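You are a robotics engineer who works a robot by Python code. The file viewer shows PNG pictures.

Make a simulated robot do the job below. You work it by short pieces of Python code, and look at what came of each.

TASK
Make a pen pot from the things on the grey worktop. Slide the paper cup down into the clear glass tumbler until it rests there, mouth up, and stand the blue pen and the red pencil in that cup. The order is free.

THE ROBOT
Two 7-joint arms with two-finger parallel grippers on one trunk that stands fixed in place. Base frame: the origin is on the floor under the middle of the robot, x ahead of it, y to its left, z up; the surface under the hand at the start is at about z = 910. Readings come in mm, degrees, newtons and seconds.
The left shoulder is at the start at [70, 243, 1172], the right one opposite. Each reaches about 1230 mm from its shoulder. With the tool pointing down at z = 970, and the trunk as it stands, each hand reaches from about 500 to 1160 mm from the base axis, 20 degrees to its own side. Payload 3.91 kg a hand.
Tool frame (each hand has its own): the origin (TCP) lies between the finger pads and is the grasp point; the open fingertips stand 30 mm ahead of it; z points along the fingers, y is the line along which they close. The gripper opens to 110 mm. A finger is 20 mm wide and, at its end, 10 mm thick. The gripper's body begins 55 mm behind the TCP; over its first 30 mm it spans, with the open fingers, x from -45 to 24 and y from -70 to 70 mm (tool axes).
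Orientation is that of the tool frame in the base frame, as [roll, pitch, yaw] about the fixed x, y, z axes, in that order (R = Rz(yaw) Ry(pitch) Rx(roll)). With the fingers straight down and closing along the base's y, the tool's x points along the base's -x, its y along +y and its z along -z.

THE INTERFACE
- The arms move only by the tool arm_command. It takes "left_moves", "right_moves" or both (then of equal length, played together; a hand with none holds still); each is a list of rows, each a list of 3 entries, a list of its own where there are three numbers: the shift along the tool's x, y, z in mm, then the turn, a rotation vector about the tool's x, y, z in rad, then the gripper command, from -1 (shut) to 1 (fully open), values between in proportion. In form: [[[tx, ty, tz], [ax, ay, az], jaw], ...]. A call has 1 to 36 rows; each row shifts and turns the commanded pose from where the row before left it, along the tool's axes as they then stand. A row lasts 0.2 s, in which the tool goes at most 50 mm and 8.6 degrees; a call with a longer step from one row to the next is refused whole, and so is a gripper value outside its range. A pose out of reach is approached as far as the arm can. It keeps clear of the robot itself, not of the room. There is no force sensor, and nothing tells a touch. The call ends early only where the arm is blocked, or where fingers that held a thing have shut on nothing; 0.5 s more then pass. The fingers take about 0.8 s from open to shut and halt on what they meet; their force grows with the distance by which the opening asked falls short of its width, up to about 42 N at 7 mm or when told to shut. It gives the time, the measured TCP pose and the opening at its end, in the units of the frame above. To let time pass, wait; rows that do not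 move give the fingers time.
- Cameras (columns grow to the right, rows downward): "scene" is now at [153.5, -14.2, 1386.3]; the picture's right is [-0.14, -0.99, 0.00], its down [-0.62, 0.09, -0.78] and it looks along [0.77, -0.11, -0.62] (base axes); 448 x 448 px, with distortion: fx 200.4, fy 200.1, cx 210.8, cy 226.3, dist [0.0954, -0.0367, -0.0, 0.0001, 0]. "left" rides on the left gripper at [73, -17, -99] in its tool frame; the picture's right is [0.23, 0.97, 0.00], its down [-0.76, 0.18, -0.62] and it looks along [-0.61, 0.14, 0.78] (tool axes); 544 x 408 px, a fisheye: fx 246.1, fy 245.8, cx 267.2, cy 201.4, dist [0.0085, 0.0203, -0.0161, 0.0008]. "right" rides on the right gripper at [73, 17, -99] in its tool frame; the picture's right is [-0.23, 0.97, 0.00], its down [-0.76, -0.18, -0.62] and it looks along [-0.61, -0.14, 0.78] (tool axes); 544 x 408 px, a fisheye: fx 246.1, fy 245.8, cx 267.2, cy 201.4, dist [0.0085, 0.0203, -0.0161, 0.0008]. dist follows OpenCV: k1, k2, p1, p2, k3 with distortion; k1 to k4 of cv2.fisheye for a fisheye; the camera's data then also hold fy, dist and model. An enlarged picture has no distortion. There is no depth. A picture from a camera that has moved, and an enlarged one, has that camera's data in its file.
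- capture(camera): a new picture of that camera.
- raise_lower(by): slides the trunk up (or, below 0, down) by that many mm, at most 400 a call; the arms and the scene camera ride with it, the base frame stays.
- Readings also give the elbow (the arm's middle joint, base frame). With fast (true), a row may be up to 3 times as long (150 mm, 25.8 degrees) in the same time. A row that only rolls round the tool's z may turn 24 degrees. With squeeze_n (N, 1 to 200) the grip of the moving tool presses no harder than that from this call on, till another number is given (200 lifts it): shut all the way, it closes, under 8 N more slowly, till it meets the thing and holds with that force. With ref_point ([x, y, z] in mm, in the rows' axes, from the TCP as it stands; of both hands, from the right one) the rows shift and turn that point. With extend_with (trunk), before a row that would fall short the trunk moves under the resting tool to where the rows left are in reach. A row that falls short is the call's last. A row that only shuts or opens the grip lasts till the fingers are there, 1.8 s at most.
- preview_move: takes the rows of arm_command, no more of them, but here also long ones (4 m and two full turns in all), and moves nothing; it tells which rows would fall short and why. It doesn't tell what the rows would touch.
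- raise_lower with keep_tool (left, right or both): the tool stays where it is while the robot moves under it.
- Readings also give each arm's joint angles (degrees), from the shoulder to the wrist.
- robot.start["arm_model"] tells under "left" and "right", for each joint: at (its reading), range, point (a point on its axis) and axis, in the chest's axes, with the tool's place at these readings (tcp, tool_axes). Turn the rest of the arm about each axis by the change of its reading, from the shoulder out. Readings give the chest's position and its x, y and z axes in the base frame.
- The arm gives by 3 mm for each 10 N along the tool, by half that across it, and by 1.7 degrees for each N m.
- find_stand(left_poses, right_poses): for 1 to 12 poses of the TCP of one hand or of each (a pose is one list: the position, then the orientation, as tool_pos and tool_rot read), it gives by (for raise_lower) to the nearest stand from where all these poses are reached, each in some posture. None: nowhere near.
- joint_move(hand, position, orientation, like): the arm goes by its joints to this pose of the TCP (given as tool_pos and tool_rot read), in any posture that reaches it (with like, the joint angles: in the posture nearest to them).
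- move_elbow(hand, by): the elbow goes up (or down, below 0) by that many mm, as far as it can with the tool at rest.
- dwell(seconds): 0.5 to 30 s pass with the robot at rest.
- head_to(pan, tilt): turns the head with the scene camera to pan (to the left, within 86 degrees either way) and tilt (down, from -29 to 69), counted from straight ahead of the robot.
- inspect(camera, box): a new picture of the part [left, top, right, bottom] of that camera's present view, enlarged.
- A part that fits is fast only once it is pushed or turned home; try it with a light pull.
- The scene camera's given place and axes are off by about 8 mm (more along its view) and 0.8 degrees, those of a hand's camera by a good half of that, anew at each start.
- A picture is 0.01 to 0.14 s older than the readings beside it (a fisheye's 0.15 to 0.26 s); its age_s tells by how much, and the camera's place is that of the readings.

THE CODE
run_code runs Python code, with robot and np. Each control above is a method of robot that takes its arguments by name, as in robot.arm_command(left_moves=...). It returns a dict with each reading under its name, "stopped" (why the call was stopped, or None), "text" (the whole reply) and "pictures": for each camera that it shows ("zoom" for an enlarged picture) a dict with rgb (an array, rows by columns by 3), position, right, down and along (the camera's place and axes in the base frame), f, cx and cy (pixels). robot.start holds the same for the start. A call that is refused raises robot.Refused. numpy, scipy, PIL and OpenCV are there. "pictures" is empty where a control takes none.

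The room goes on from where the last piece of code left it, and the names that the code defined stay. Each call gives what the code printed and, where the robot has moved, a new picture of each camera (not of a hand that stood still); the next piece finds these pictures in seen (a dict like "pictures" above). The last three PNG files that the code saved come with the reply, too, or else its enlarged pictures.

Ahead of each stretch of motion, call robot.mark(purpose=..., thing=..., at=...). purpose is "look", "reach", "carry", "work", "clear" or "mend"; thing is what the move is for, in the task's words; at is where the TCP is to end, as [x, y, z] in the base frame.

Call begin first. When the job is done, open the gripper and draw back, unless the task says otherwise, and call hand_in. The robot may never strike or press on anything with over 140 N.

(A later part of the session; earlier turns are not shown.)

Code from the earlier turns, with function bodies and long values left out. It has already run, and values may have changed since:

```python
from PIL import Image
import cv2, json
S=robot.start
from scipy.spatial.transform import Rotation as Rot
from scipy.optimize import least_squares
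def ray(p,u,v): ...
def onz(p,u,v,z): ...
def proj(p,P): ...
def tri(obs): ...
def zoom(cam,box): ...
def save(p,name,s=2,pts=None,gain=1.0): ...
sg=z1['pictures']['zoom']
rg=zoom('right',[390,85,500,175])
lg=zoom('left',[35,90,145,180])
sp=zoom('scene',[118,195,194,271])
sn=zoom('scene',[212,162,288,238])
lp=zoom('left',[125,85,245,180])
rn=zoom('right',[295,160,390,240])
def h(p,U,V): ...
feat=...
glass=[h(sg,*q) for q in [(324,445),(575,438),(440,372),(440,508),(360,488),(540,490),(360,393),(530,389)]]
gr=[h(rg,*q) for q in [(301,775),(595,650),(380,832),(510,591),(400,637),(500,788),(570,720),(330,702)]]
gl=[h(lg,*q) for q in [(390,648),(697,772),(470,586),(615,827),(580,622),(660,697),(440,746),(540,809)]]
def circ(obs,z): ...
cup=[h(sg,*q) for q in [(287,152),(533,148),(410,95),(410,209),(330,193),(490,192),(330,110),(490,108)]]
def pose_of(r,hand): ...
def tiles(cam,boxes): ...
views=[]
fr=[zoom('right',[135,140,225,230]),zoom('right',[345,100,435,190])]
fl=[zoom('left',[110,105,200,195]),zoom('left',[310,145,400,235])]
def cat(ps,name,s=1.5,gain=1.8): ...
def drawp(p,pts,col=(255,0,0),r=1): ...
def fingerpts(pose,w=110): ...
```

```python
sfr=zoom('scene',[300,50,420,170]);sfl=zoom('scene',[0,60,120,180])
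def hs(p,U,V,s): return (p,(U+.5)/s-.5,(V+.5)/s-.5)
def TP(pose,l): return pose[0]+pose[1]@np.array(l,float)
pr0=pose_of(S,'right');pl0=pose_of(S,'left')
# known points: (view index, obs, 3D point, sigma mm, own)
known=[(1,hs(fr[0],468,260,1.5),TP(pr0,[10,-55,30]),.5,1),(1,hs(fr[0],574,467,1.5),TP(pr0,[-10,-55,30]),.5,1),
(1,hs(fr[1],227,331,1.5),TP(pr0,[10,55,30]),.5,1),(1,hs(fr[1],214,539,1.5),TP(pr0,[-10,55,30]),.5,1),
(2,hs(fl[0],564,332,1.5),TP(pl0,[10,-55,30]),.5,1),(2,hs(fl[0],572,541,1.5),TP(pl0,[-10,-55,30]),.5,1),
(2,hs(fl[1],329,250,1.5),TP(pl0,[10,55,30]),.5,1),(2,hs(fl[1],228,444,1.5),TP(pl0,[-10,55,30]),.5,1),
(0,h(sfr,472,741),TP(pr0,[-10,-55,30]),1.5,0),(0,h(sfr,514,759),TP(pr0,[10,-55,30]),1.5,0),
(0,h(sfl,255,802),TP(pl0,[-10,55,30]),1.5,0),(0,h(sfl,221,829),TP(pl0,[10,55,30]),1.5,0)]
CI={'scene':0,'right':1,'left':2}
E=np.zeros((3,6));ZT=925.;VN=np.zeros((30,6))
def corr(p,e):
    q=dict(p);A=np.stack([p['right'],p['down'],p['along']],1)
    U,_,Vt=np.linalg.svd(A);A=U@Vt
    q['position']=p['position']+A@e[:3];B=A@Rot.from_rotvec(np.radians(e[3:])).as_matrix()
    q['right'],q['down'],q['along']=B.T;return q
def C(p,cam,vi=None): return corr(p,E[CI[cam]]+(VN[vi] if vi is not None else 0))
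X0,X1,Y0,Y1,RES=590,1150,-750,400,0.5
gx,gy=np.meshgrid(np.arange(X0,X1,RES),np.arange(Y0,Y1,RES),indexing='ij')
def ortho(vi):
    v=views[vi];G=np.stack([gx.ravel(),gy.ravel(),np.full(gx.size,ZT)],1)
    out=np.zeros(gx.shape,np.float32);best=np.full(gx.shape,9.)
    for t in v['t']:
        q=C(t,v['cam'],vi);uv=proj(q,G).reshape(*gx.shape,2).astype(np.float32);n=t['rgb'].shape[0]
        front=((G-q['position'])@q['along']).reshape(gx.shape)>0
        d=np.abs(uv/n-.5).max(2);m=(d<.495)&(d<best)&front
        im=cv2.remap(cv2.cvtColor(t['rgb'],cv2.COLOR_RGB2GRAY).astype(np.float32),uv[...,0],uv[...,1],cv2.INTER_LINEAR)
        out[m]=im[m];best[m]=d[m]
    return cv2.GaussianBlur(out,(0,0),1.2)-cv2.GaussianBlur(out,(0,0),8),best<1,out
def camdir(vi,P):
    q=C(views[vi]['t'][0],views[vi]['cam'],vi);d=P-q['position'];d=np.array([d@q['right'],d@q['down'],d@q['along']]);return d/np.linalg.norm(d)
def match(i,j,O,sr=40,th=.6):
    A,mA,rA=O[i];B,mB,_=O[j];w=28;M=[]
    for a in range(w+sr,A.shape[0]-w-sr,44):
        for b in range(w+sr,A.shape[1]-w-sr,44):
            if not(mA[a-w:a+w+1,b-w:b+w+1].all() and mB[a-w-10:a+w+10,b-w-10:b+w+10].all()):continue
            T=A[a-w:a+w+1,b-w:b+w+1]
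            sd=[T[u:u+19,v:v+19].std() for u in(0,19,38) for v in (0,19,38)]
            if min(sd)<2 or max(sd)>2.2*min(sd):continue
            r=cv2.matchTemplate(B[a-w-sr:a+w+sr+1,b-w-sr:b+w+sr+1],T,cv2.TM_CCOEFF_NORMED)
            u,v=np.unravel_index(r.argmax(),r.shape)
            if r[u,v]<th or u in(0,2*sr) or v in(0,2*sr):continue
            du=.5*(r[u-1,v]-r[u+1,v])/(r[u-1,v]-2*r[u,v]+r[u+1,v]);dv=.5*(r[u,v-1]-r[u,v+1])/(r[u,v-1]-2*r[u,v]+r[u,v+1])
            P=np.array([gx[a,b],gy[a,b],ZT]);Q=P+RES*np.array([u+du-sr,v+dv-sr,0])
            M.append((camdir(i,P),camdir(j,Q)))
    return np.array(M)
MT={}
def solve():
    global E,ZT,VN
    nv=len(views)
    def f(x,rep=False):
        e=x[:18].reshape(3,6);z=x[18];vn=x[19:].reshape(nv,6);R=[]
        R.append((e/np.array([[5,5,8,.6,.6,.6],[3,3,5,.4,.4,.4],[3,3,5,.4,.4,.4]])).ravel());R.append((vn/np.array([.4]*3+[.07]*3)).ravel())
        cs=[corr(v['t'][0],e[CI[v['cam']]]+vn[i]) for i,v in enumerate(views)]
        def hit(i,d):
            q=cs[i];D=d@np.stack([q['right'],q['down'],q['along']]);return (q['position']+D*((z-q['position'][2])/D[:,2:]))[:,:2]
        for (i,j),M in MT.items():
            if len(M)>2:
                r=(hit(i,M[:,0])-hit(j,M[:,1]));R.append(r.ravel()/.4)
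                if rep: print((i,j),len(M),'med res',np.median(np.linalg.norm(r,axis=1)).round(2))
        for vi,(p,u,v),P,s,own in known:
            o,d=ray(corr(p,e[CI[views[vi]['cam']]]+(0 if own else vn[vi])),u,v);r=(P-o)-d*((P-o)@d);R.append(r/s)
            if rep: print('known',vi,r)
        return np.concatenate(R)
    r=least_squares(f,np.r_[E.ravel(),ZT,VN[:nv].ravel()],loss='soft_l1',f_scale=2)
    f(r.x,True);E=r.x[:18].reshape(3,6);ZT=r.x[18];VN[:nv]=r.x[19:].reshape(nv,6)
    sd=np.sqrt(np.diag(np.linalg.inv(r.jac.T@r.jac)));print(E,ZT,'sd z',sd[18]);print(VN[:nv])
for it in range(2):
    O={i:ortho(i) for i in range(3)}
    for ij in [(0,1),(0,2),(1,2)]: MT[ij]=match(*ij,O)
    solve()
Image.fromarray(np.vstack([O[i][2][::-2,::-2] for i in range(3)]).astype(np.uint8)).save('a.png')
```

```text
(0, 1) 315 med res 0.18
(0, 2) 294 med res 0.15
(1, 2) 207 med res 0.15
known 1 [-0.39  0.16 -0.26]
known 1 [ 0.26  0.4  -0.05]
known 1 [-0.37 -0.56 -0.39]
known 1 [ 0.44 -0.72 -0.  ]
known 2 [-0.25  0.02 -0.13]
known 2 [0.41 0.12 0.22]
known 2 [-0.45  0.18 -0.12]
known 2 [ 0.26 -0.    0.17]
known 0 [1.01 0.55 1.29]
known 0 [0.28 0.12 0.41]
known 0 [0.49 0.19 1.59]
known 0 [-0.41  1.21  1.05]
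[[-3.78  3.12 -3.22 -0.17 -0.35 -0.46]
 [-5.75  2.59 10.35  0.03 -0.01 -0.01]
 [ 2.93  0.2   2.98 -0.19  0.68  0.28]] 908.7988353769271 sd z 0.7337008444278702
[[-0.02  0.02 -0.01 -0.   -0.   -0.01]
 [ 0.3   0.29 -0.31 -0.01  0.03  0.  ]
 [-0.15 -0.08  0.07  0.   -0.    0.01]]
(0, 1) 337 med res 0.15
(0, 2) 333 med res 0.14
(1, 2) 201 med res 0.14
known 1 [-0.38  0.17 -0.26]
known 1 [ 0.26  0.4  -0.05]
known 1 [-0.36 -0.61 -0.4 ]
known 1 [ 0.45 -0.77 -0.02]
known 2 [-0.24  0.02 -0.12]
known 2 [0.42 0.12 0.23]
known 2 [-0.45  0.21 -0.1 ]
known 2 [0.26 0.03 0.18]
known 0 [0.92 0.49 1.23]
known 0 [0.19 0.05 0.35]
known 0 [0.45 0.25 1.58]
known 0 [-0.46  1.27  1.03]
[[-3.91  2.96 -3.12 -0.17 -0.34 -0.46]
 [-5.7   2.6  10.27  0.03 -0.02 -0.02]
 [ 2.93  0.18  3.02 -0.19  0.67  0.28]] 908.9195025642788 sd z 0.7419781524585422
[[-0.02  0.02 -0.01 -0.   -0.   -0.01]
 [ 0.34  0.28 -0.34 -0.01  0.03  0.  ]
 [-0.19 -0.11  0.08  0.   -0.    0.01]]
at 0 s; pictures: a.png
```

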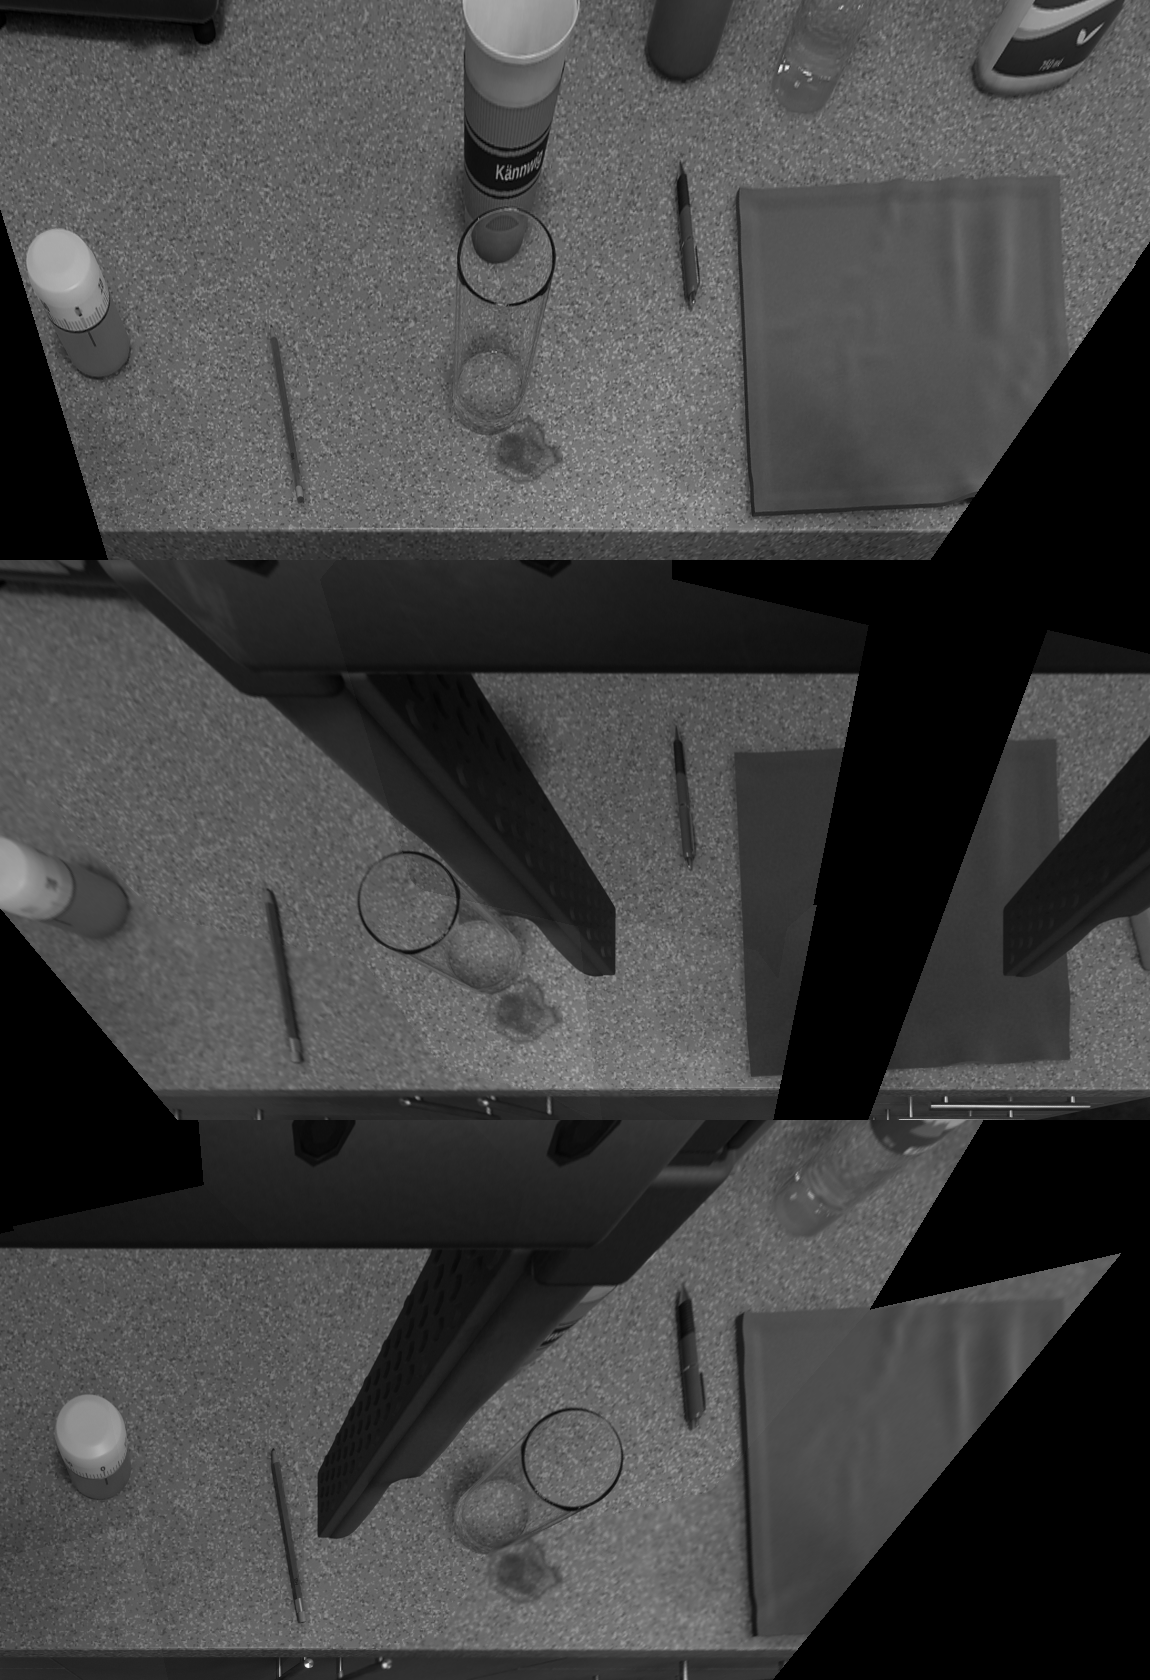

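```python
own={id(p):('scene',0) for p in (sg,sp,sn)};own.update({id(p):('right',1) for p in (rg,rn)});own.update({id(p):('left',2) for p in (lg,lp)})
def cc(obs): return [(C(p,*own[id(p)]),u,v) for p,u,v in obs]
def circ3(obs,x0):
    r=least_squares(lambda x:[np.linalg.norm(onz(*o,x[2])[:2]-x[:2])-x[3] for o in obs],x0);return r.x,np.abs(r.fun).max()
def report():
    global F
    F={}
    for k,o in feat.items():
        X,r=tri(cc(o));F[k]=X;print(k,X,np.array(r))
    print('glass',circ3(cc(glass+gr+gl),[740,-90,1010,39]))
report()
for z in (1010,1015,1020,1025,1030): print(z,circ(cc(cup),z))
q=C(sg,'scene',0)
def ring(c,r,n=60): 
    a=np.linspace(0,2*np.pi,n,endpoint=False);return np.stack([c[0]+r*np.cos(a),c[1]+r*np.sin(a),np.full(n,c[2])],1)
print(onz(*h(q,415,446),909.5))
cx=circ(cc(cup),1020)[0]
save(q,'a.png',3,np.vstack([ring([*cx[:2],1020],cx[2]),ring([*cx[:2],910],30)]))
sf=C(S['pictures']['scene'],'scene',0)
print('blue bottle front',onz(sf,238,183,910),'water',onz(sf,263,185,910),'back edge',onz(sf,200,171,910))
```

```text
pencil_tip [817.94 127.49 913.1 ] [0.24 0.04 0.21]
pencil_end [646.81  98.67 912.49] [0.07 0.13 0.13]
pen_tip [ 979.67 -277.19  913.26] [0.59 0.36 0.32]
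pen_end [ 839.08 -290.35  912.61] [1.08 0.63 1.13]
pen_ring [ 899.53 -284.18  914.11] [0.96 0.73 0.67]
stain [ 689.93 -161.83  908.76] [0.14 1.35 1.48]
glass (array([ 749.8 ,  -88.1 , 1000.18,   39.91]), np.float64(1.111079319646656))
1010 (array([936.53, -98.08,  47.22]), np.float64(2.018052389838765))
1015 (array([926.07, -96.9 ,  46.6 ]), np.float64(1.991211261563187))
1020 (array([915.6 , -95.73,  45.97]), np.float64(1.964370133140001))
1025 (array([905.14, -94.55,  45.34]), np.float64(1.9375290039744328))
1030 (array([894.68, -93.38,  44.71]), np.float64(1.9106878755470262))
[886.48 -92.99 909.5 ]
blue bottle front [1071.75 -275.52  910.  ] water [1032.56 -394.47  910.  ] back edge [1244.85  -95.08  910.  ]
at 0 s; pictures: a.png
```

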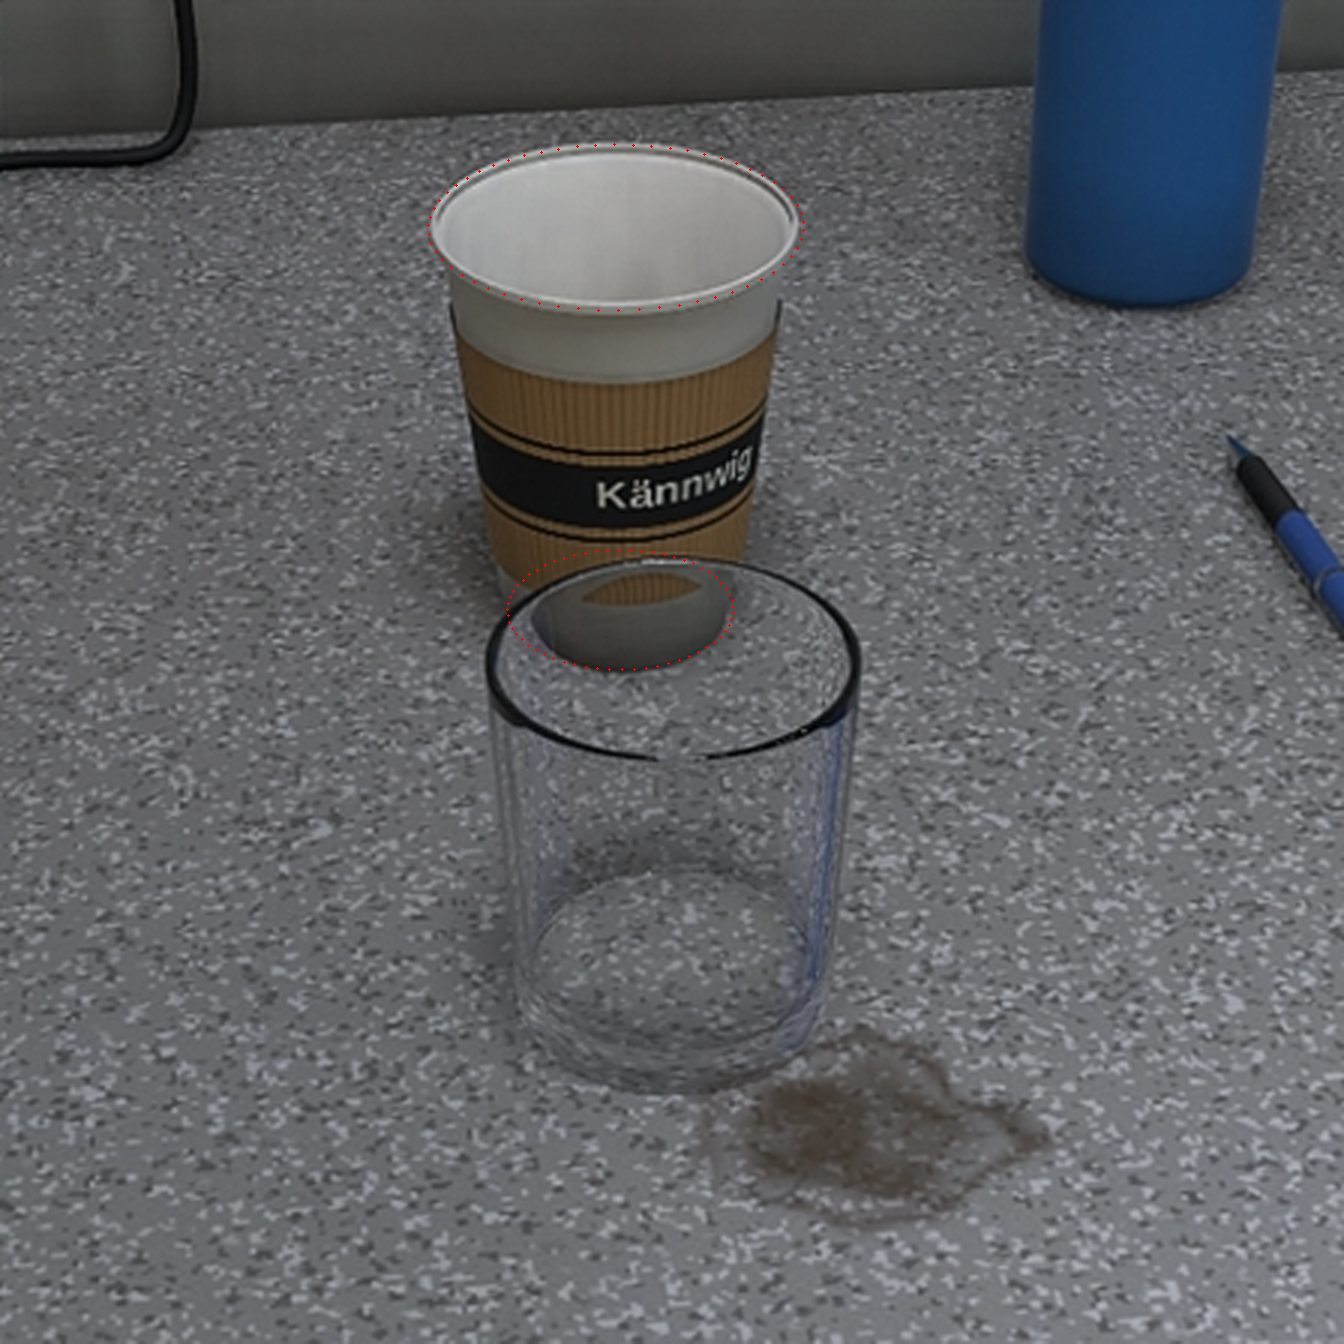

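```python
from scipy.spatial.transform import Slerp
RD=np.array([[-1,0,0],[0,1,0],[0,0,-1.]])
def Rz(a): return Rot.from_euler('z',a,degrees=True).as_matrix()
def Ry(a): return Rot.from_euler('y',a,degrees=True).as_matrix()
def Rx(a): return Rot.from_euler('x',a,degrees=True).as_matrix()
def rel(poses,start):
    P,R=start;rows=[]
    for p,r,j in poses:
        p=np.array(p,float)
        rows.append([(R.T@(p-P)).tolist(),Rot.from_matrix(R.T@r).as_rotvec().tolist(),float(j)]);P,R=p,r
    return rows
def jaw(w): return float(np.clip(w/55-1,-1,1))
def prev(hand,poses,start):
    r=robot.preview_move(**{hand+'_moves':rel(poses,start)});print(r['text']);return r
base=[([916,-96,1090],RD,1),([916,-96,1020],RD,1),([916,-96,1135],RD,1),([750,-88,1135],RD,1),([750,-88,1055],RD,1),([750,-88,1120],RD,1),([900,-283,1020],Rz(5)@RD,1),([900,-283,941],Rz(5)@RD,1),([900,-283,1050],Rz(5)@RD,1)]
for nm,R in [('tip up yaw20',Rz(20)@Ry(-90)@RD),('tip up yaw45',Rz(45)@Ry(-90)@RD),('tip down yaw80',Rz(80-180)@Ry(90)@RD),('tip down yaw50',Rz(50-180)@Ry(90)@RD)]:
    print('R',nm);r=prev('right',base+[([750,-88,1200],R,1),([750,-88,1075],R,1)],pr0)
print(r.keys())
baseL=[([740,114,1020],Rz(9.5)@RD,1),([740,114,941],Rz(9.5)@RD,1),([740,114,1050],Rz(9.5)@RD,1)]
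for nm,R in [('tip up yaw-20',Rz(-20)@Ry(-90)@RD),('tip up yaw-45',Rz(-45)@Ry(-90)@RD),('tip down yaw-80',Rz(-80+180)@Ry(90)@RD),('tip down yaw-50',Rz(-50+180)@Ry(90)@RD)]:
    print('L',nm);r=prev('left',baseL+[([750,-88,1220],R,1),([750,-88,1085],R,1)],pl0)
```

```text
R tip up yaw20
right hand would fall short: row 1, 2, 3, 4, 10, 11 (row 1: joint 1, 2 at its end (1 is at the shoulder); short by 87.0 mm and 0.0 degrees; another posture of the arm reaches the last pose; with extend_with the robot looks for a place from which the rows are in reach)
R tip up yaw45
right hand would fall short: row 1, 2, 3, 4, 10, 11 (row 1: joint 1, 2 at its end (1 is at the shoulder); short by 87.0 mm and 0.0 degrees; another posture of the arm reaches the last pose; with extend_with the robot looks for a place from which the rows are in reach)
R tip down yaw80
right hand would fall short: row 1, 2, 3, 4 (row 1: joint 1, 2 at its end (1 is at the shoulder); short by 87.0 mm and 0.0 degrees; another posture of the arm reaches the last pose; with extend_with the robot looks for a place from which the rows are in reach)
R tip down yaw50
right hand would fall short: row 1, 2, 3, 4, 10, 11 (row 1: joint 1, 2 at its end (1 is at the shoulder); short by 87.0 mm and 0.0 degrees; another posture of the arm reaches the last pose; with extend_with the robot looks for a place from which the rows are in reach)
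dict_keys(['stopped', 'text', 'right hand would fall short', 'pictures'])
L tip up yaw-20
every row is in reach
L tip up yaw-45
every row is in reach
L tip down yaw-80
every row is in reach
L tip down yaw-50
every row is in reach
at 0 s; pictures: scene
```

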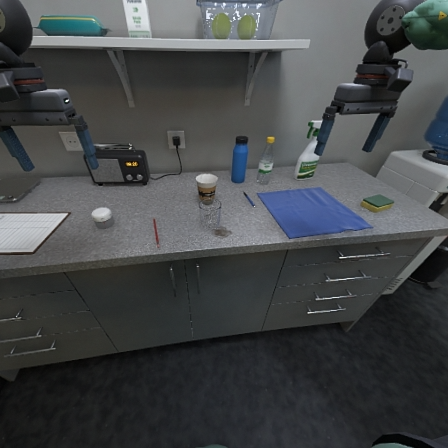

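```python
for yaw in (0,-20):
    Rc=Rz(yaw)@RD
    b=[([916,-96,1090],Rc,1),([916,-96,1020],Rc,1),([916,-96,1135],Rc,1),([750,-88,1135],Rc,1),([750,-88,1055],Rc,1),([750,-88,1120],Rc,1)]+baseL
    for nm,R in [('tip up yaw-20',Rz(-20)@Ry(-90)@RD),('tip down yaw-80',Rz(-80+180)@Ry(90)@RD)]:
        print('L',yaw,nm);r=prev('left',b+[([750,-88,1220],R,1),([750,-88,1085],R,1)],pl0)
for xg in (865,950):
  b=[([xg,-283,1020],Rz(5)@RD,1),([xg,-283,941],Rz(5)@RD,1),([xg,-283,1050],Rz(5)@RD,1)]
  for nm,R in [('tip up yaw20',Rz(20)@Ry(-90)@RD),('tip up yaw45',Rz(45)@Ry(-90)@RD),('tip down yaw80',Rz(80-180)@Ry(90)@RD),('tip down yaw50',Rz(50-180)@Ry(90)@RD)]:
    print('R',xg,nm);r=prev('right',b+[([750,-88,1200],R,1),([750,-88,1075],R,1)],pr0)
```

```text
L 0 tip up yaw-20
every row is in reach
L 0 tip down yaw-80
every row is in reach
L -20 tip up yaw-20
every row is in reach
L -20 tip down yaw-80
every row is in reach
R 865 tip up yaw20
right hand would fall short: row 4, 5 (row 4: joint 1, 5 at its end (1 is at the shoulder); short by 30.0 mm and 11.0 degrees; another posture of the arm reaches the last pose; with extend_with the robot looks for a place from which the rows are in reach)
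R 865 tip up yaw45
right hand would fall short: row 4, 5 (row 4: joint 1, 5 at its end (1 is at the shoulder); short by 30.0 mm and 12.0 degrees; another posture of the arm reaches the last pose; with extend_with the robot looks for a place from which the rows are in reach)
R 865 tip down yaw80
every row is in reach
R 865 tip down yaw50
right hand would fall short: row 4, 5 (row 4: joint 1, 7 at its end (1 is at the shoulder); short by 28.0 mm and 15.0 degrees; another posture of the arm reaches the last pose; with extend_with the robot looks for a place from which the rows are in reach)
R 950 tip up yaw20
right hand would fall short: row 1, 2, 3, 4, 5 (row 1: joint 1, 2 at its end (1 is at the shoulder); short by 13.0 mm and 0.0 degrees; another posture of the arm reaches the last pose; with extend_with the robot looks for a place from which the rows are in reach)
R 950 tip up yaw45
right hand would fall short: row 1, 2, 3, 4, 5 (row 1: joint 1, 2 at its end (1 is at the shoulder); short by 13.0 mm and 0.0 degrees; another posture of the arm reaches the last pose; with extend_with the robot looks for a place from which the rows are in reach)
R 950 tip down yaw80
right hand would fall short: row 1, 2, 3 (row 1: joint 1, 2 at its end (1 is at the shoulder); short by 13.0 mm and 0.0 degrees; another posture of the arm reaches the last pose; with extend_with the robot looks for a place from which the rows are in reach)
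R 950 tip down yaw50
right hand would fall short: row 1, 2, 3, 4, 5 (row 1: joint 1, 2 at its end (1 is at the shoulder); short by 13.0 mm and 0.0 degrees; another posture of the arm reaches the last pose; with extend_with the robot looks for a place from which the rows are in reach)
at 0 s; pictures: scene
```

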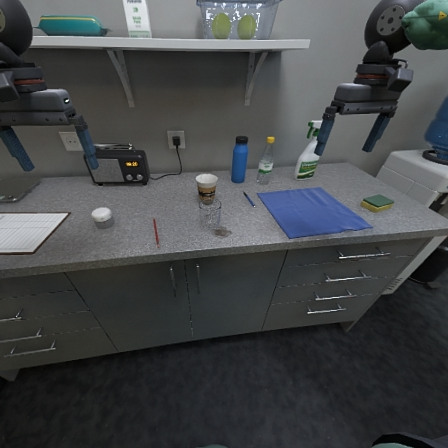

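```python
from scipy.ndimage import gaussian_filter1d
last=S
def plan(start,j0,wps,v=42,w=7.5,blend=20,vend=None):
    """wps: (pos,R,jaw[,speed mm/row]); rounded corners, eased ends; returns one pose per row"""
    Ps=[np.array(start[0],float)]+[np.array(a[0],float) for a in wps];Rs=[start[1]]+[a[1] for a in wps];Js=[j0]+[a[2] for a in wps]
    T=[0]
    for i,a in enumerate(wps):
        vv=a[3] if len(a)>3 else v
        T.append(T[-1]+max(np.linalg.norm(Ps[i+1]-Ps[i])/vv,np.degrees(Rot.from_matrix(Rs[i].T@Rs[i+1]).magnitude())/w,1e-3))
    sg_=blend/v;pad=2.0*sg_
    t=np.arange(-4*sg_-.1,T[-1]+4*sg_+.1,.02);tc=np.clip(t,0,T[-1])
    P=np.stack([np.interp(tc,T,[p[k] for p in Ps]) for k in range(3)],1);J=np.interp(tc,T,Js)
    Q=Slerp(T,Rot.from_matrix(Rs))(tc).as_quat()
    for i in range(1,len(Q)):
        if Q[i]@Q[i-1]<0:Q[i]*=-1
    P=gaussian_filter1d(P,sg_/.02,axis=0,mode='nearest');Q=gaussian_filter1d(Q,sg_/.02,axis=0,mode='nearest')
    n=int(np.ceil(T[-1]+pad));ts=np.linspace(-pad/2,T[-1]+pad/2,n+1)[1:-1]
    out=[(P[i],Rot.from_quat(Q[i]).as_matrix(),J[i]) for i in np.searchsorted(t,ts)]
    return out+[(Ps[-1],Rs[-1],Js[-1])]
JW={'left':1.,'right':1.}
def show(r,hand):
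    print('t',r['t'],'stopped',r['stopped'],{k:r[k] for k in r if k.startswith(hand)},r.get('chest position'))
def go(hand,wps,v=42,w=7.5,blend=20,**kw):
    global last
    st=pose_of(last,hand);poses=plan(st,JW[hand],wps,v,w,blend)
    r=robot.arm_command(**{hand+'_moves':rel(poses,st)},**kw);last={**last,**r};JW[hand]=wps[-1][2];print(len(poses),'rows');show(r,hand);return r
Rc=Rz(-8)@RD
robot.mark(purpose='reach',thing='paper cup',at=[916,-96,1085])
r=go('left',[([905,-85,1120],Rc,1),([916,-96,1085],Rc,1,25)])
print(r['text'])
```

```text
14 rows
t 4.0 stopped None {'left_tool_pos': [916.0, -94.1, 1085.9], 'left_tool_rot': [179.8, 0.0, 172.1], 'left_width': 110.1, 'left_joint angles': [97.0, 10.8, -88.7, 67.8, 94.9, -94.7, 49.4], 'left_elbow': [602.9, 307.4, 1239.3], "left joints allow a turn about the tool's z of": [220.0, -120.0]} [10.7, -4.3, 1171.2]
t: 4.0
left_tool_pos: [916.0, -94.1, 1085.9]
left_tool_rot: [179.8, 0.0, 172.1]
left_width: 110.1
left_joint angles: [97.0, 10.8, -88.7, 67.8, 94.9, -94.7, 49.4]
left_elbow: [602.9, 307.4, 1239.3]
right_tool_pos: [603.3, -388.5, 1242.7]
right_tool_rot: [179.9, -0.1, -180.0]
right_width: 110.1
right_joint angles: [-15.5, 124.4, 30.0, 117.7, -56.1, 83.6, -140.3]
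right_elbow: [187.5, -677.4, 1471.3]
left joints allow a turn about the tool's z of: [220.0, -120.0]
trunk travel left (down, up): [-617.0, 323.0]
chest position: [10.7, -4.3, 1171.2]
chest axes: [[1.0, 0.0, -0.0094], [0.0001, 1.0, 0.0034], [0.0094, -0.0034, 1.0]]
head pan, tilt: [-8.2, 38.2]
at 4 s; pictures: scene, left
```

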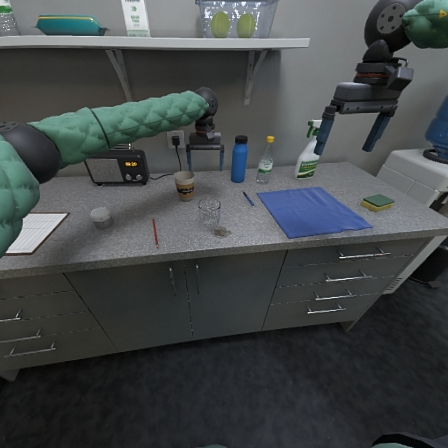

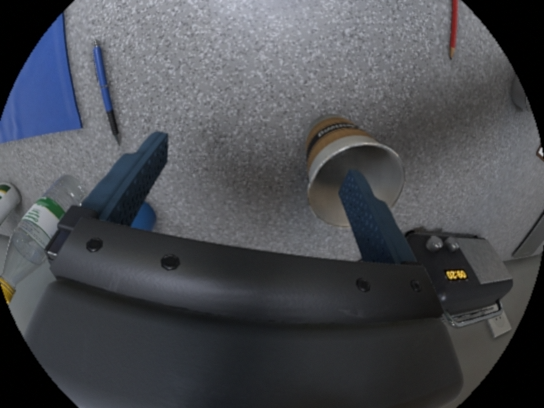

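```python
views.append(dict(cam='left',full=seen['left'],pose=pose_of(last,'left'),t=tiles('left',[[x,y,x+170,y+170] for x in (60,180,310) for y in (0,90)])))
views.append(dict(cam='scene',full=seen['scene'],t=tiles('scene',[[x,y,x+76,y+76] for x in (90,150,210) for y in (160,195)])))
s4=zoom('scene',[155,155,240,240]);l3=zoom('left',[285,100,425,240]);s4b=zoom('scene',[165,115,241,191])
save(s4,'a.png');save(l3,'b.png');save(s4b,'c.png')
O[3]=ortho(3);O[4]=ortho(4)
for ij in [(3,0),(3,1),(3,2),(4,0),(4,3),(4,2)]: MT[ij]=match(*ij,O)
solve();report()
```

```text
(0, 1) 337 med res 0.16
(0, 2) 333 med res 0.14
(1, 2) 201 med res 0.15
(3, 0) 271 med res 0.12
(3, 1) 208 med res 0.12
(3, 2) 172 med res 0.08
(4, 0) 455 med res 0.02
(4, 3) 279 med res 0.11
(4, 2) 318 med res 0.12
known 1 [-0.38  0.   -0.18]
known 1 [0.28 0.24 0.05]
known 1 [-0.31 -0.54 -0.35]
known 1 [ 0.53 -0.71  0.05]
known 2 [-0.24  0.23 -0.19]
known 2 [0.39 0.32 0.14]
known 2 [-0.5   0.09 -0.19]
known 2 [ 0.18 -0.07  0.07]
known 0 [0.87 0.34 1.47]
known 0 [ 0.13 -0.1   0.58]
known 0 [0.44 0.33 1.71]
known 0 [-0.47  1.36  1.16]
[[-3.28  2.94 -3.02 -0.19 -0.4  -0.47]
 [-5.7   2.42 10.57  0.01  0.01 -0.03]
 [ 2.69  0.46  2.59 -0.13  0.73  0.33]] 909.030291863381 sd z 0.6208818402143054
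[[-0.06  0.01  0.11 -0.    0.   -0.01]
 [ 0.51  0.06 -0.26  0.01  0.04  0.  ]
 [-0.2  -0.52  0.26 -0.03 -0.03 -0.04]
 [-0.13  0.68 -0.32  0.02  0.01  0.06]
 [ 0.04  0.   -0.12  0.   -0.01  0.  ]]
pencil_tip [817.46 127.51 913.21] [0.24 0.05 0.21]
pencil_end [646.48  98.58 912.59] [0.08 0.11 0.11]
pen_tip [ 979.14 -276.73  913.34] [0.58 0.36 0.32]
pen_end [ 838.67 -289.97  912.72] [1.07 0.63 1.13]
pen_ring [ 899.06 -283.77  914.21] [0.96 0.73 0.67]
stain [ 689.63 -161.71  908.9 ] [0.15 1.36 1.5 ]
glass (array([ 749.45,  -88.05, 1000.22,   39.88]), np.float64(1.131604749820994))
at 4 s; pictures: a.png, b.png, c.png
```

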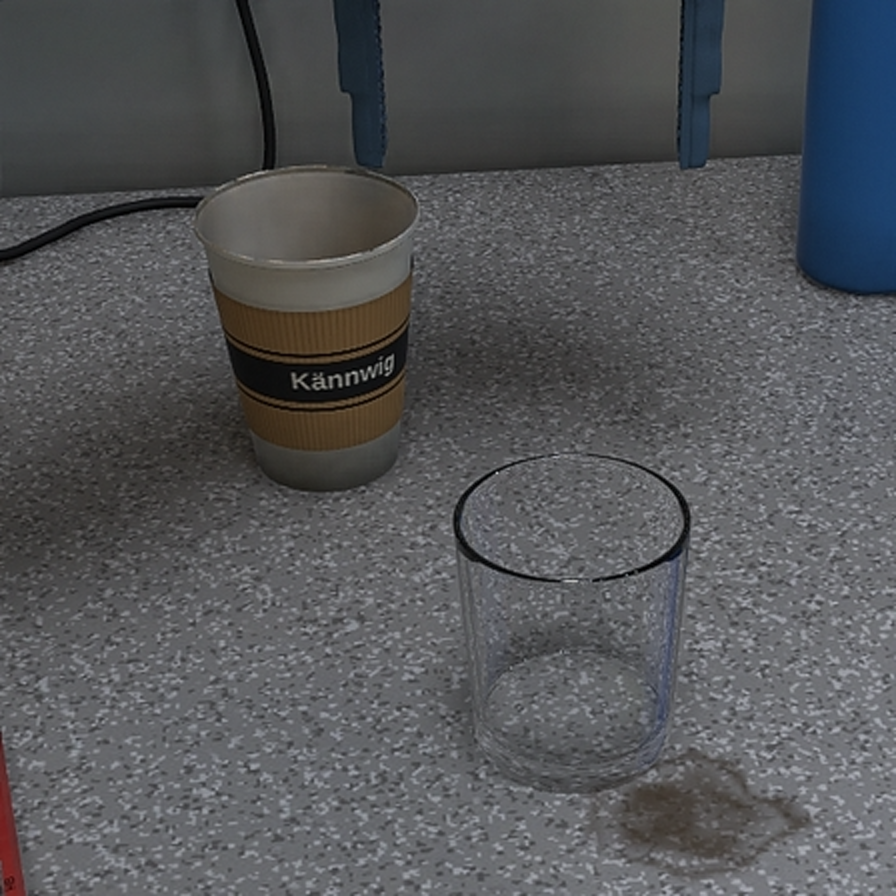

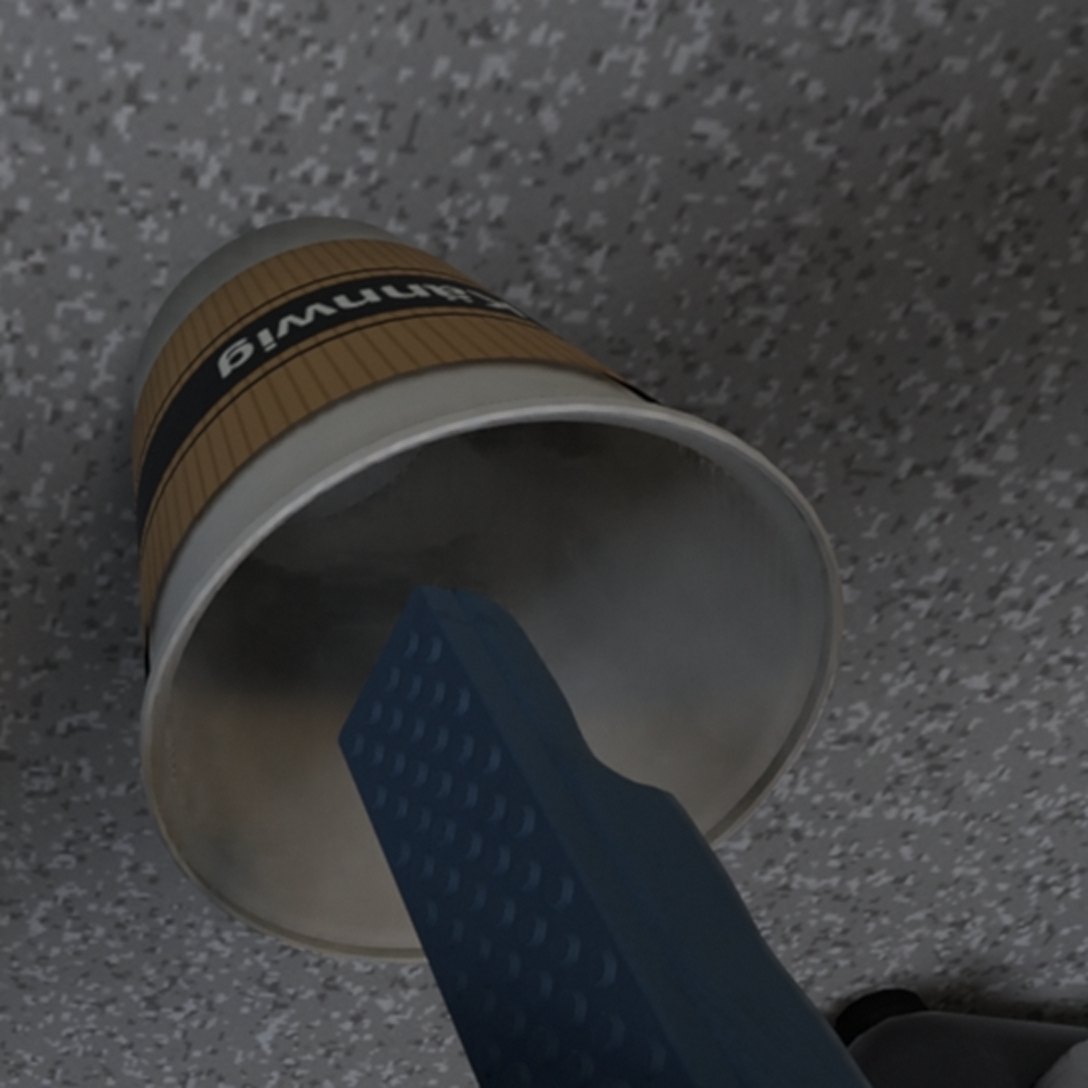

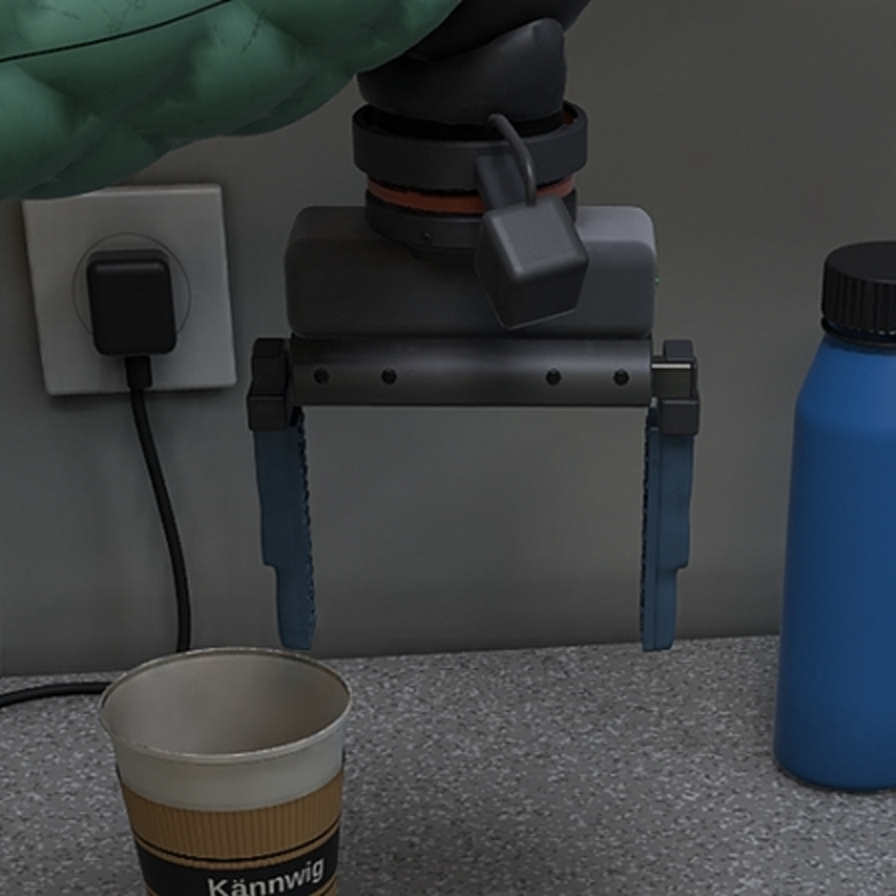

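```python
own.update({id(s4):('scene',4),id(s4b):('scene',4),id(l3):('left',3)})
cupS=[h(s4,*q) for q in [(195,220),(419,212),(310,165),(300,269),(240,177),(380,175),(230,258),(385,248)]]
cupL=[h(l3,*q) for q in [(141,760),(843,620),(560,397),(390,962),(700,418),(780,470),(300,488),(200,588),(200,900),(760,808),(815,730)]]
def torus(obs,x0,rt=1.6):
    def f(x):
        pts=ring(x[:3],x[3],720);out=[]
        for o in obs:
            p,d=ray(*o);dist=np.linalg.norm(np.cross(pts-p,d),axis=1).min()
            s=np.sign(np.linalg.norm(onz(*o,x[2])[:2]-x[:2])-x[3]);out.append(s*dist-rt)
        return out
    r=least_squares(f,x0,diff_step=1e-4);return r.x,np.abs(r.fun).max()
cu,e=torus(cc(cupS+cupL),[940,-10,1020,43.]);print('cup',cu,e)
g4=[h(s4,*q) for q in [(453,520),(691,520),(572,452),(572,583),(480,562),(660,562),(490,473),(655,475)]]
print('glass',torus(cc(g4+gr+gl),[750,-88,1000,39.],1.2),torus(cc(glass+gr+gl),[750,-88,1000,39.],1.2))
def sil(obs,c):
    for o in cc(obs):
        p,d=ray(*o);t=((c[:2]-p[:2])@d[:2])/(d[:2]@d[:2]);X=p+t*d;print(' h',round(X[2]-ZT,1),'r',round(np.linalg.norm(X[:2]-c[:2]),1))
sil([h(s4,208,268),h(s4,414,258),h(s4,245,418),h(s4,402,410),h(s4,254,455),h(s4,398,450)],cu)
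for nm,uv,rr in [('sleeve top',(315,308),41.5),('sleeve bottom',(325,449),34),('base',(326,491),30)]:
    p,d=ray(*cc([h(s4,*uv)])[0]);t=(np.linalg.norm(cu[:2]-p[:2])-rr)/np.linalg.norm(d[:2]);print(nm,(p+t*d)[2]-ZT)
sil([h(s4,455,540),h(s4,690,540),h(s4,473,725),h(s4,669,725)],np.array([749.5,-88.]))
print('pen now',[onz(C(seen['left'],'left',3),*q,914) for q in [(97,41),(119,143)]],'pencil tip',onz(C(seen['left'],'left',3),451,60,913))
```

```text
cup [ 953.02   -7.29 1020.03   43.33] 1.1277273708548856
glass (array([ 749.51,  -87.82, 1000.16,   38.35]), np.float64(0.8625749823263849)) (array([ 749.52,  -88.07, 1000.05,   38.36]), np.float64(0.998255931158899))
 h 91.5 r 40.9
 h 90.2 r 41.8
 h 21.7 r 33.2
 h 20.3 r 33.1
 h 3.4 r 31.2
 h 0.7 r 30.3
sleeve top 90.87884363880153
sleeve bottom 23.23558762950563
base 0.6236405105893255
 h 83.9 r 39.2
 h 83.5 r 39.8
 h 4.6 r 35.9
 h 3.9 r 34.6
pen now [array([ 840.25, -287.61,  914.  ]), array([ 974.13, -276.36,  914.  ])] pencil tip [818.64 128.37 913.  ]
at 4 s; pictures: none, as the robot has not moved
```

```python
robot.mark(purpose='reach',thing='paper cup',at=[953,-7.3,1064])
r=go('left',[([951,-12,1082],Rc,1),([953,-7.3,1064],Rc,1,20)],v=35)
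l5=zoom('left',[150,90,370,270]);s5=zoom('scene',[145,130,225,210])
save(C(l5,'left'),'a.png',2,ring(cu[:3],cu[3]),1.5);save(C(s5,'scene'),'b.png',2,ring(cu[:3],cu[3]),1.5)
```

```text
5 rows
t 5.5 stopped None {'left_tool_pos': [952.5, -5.9, 1062.5], 'left_tool_rot': [179.8, -0.1, 172.2], 'left_width': 110.1, 'left_joint angles': [95.6, 16.3, -89.2, 66.8, 93.6, -93.9, 42.9], 'left_elbow': [597.7, 358.1, 1222.6], "left joints allow a turn about the tool's z of": [210.0, -130.0]} [12.1, -4.4, 1170.5]
at 5 s; pictures: scene, left, a.png, b.png
```

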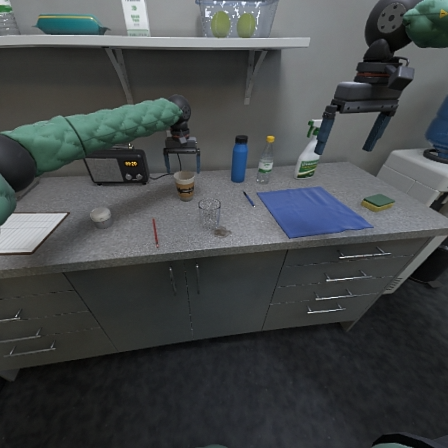

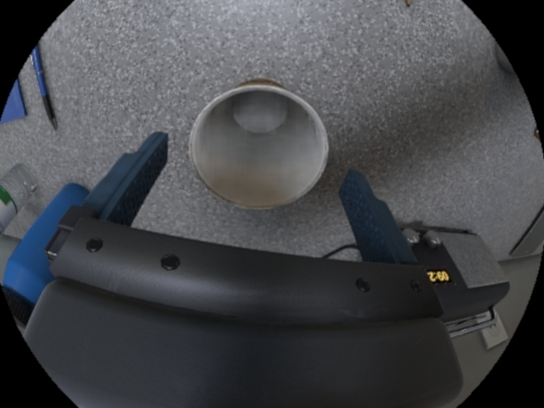

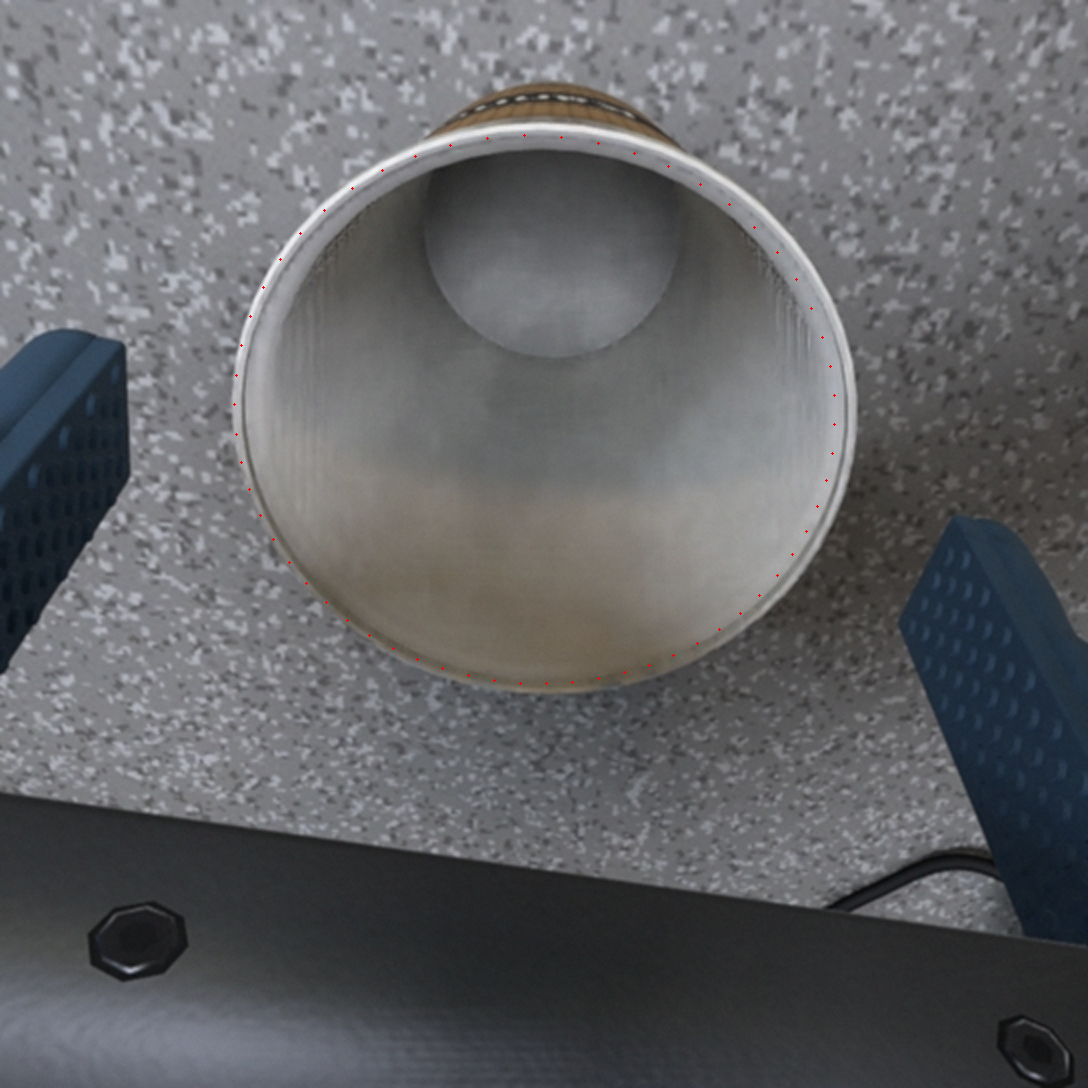

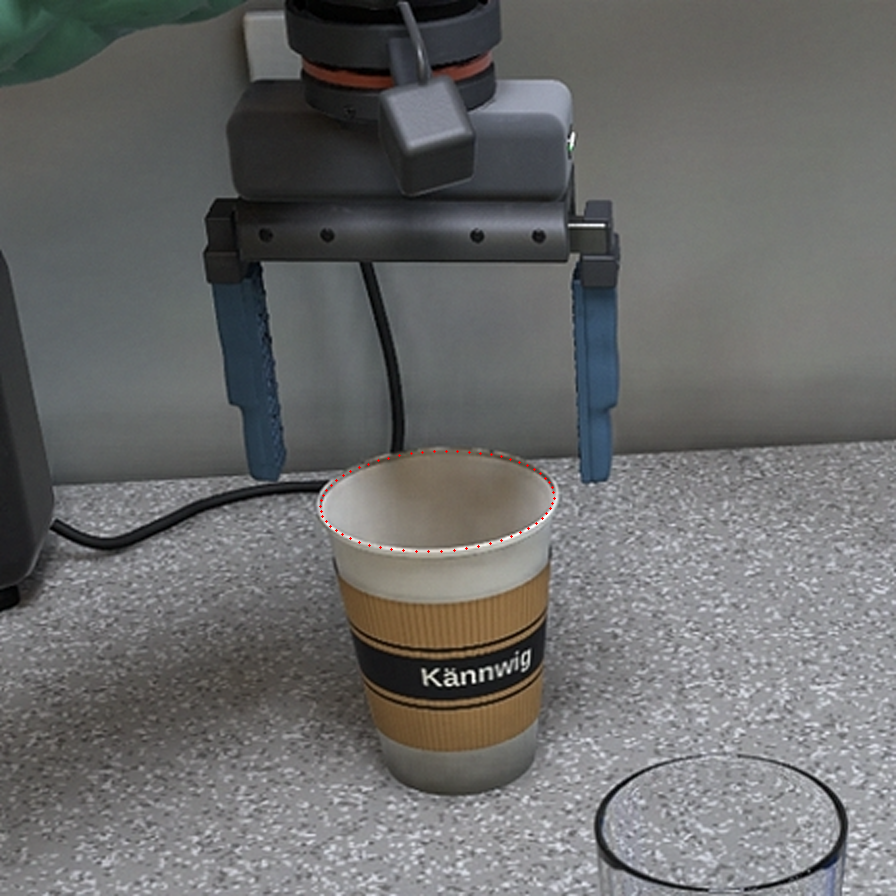

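```python
def grip(hand,j,**kw):
    global last
    r=robot.arm_command(**{hand+'_moves':[[[0,0,0],[0,0,0],j]]},**kw);last={**last,**r};JW[hand]=j;show(r,hand);return r
def go(hand,wps,v=42,w=7.5,blend=20,then=None,first=None,**kw):
    global last
    st=pose_of(last,hand);poses=plan(st,JW[hand] if first is None else first,wps,v,w,blend);rows=rel(poses,st);j=wps[-1][2]
    if first is not None: rows=[[[0,0,0],[0,0,0],first]]+rows
    if then is not None: rows.append([[0,0,0],[0,0,0],then]);j=then
    r=robot.arm_command(**{hand+'_moves':rows},**kw);last={**last,**r};JW[hand]=j;print(len(rows),'rows');show(r,hand);return r
robot.mark(purpose='reach',thing='paper cup',at=[952.5,-6,1018])
r=go('left',[([952.5,-6,1018],Rc,1)],v=18,blend=10,then=-1,squeeze_n=4)
l5=zoom('left',[110,70,410,300]);s5=zoom('scene',[145,130,225,210])
save(C(l5,'left'),'a.png',2,ring(cu[:3],cu[3]),1.5);save(C(s5,'scene'),'b.png',2,ring(cu[:3],cu[3]),1.5)
```

```text
5 rows
t 9.0 stopped None {'left_tool_pos': [952.7, -10.1, 1020.1], 'left_tool_rot': [-180.0, 0.4, 171.6], 'left_width': 84.3, 'left_joint angles': [93.7, 16.4, -90.9, 67.5, 92.7, -90.8, 42.7], 'left_elbow': [599.7, 359.0, 1201.7], "left joints allow a turn about the tool's z of": [210.0, -130.0]} [11.6, -4.3, 1170.1]
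at 9 s; pictures: scene, left, a.png, b.png
```

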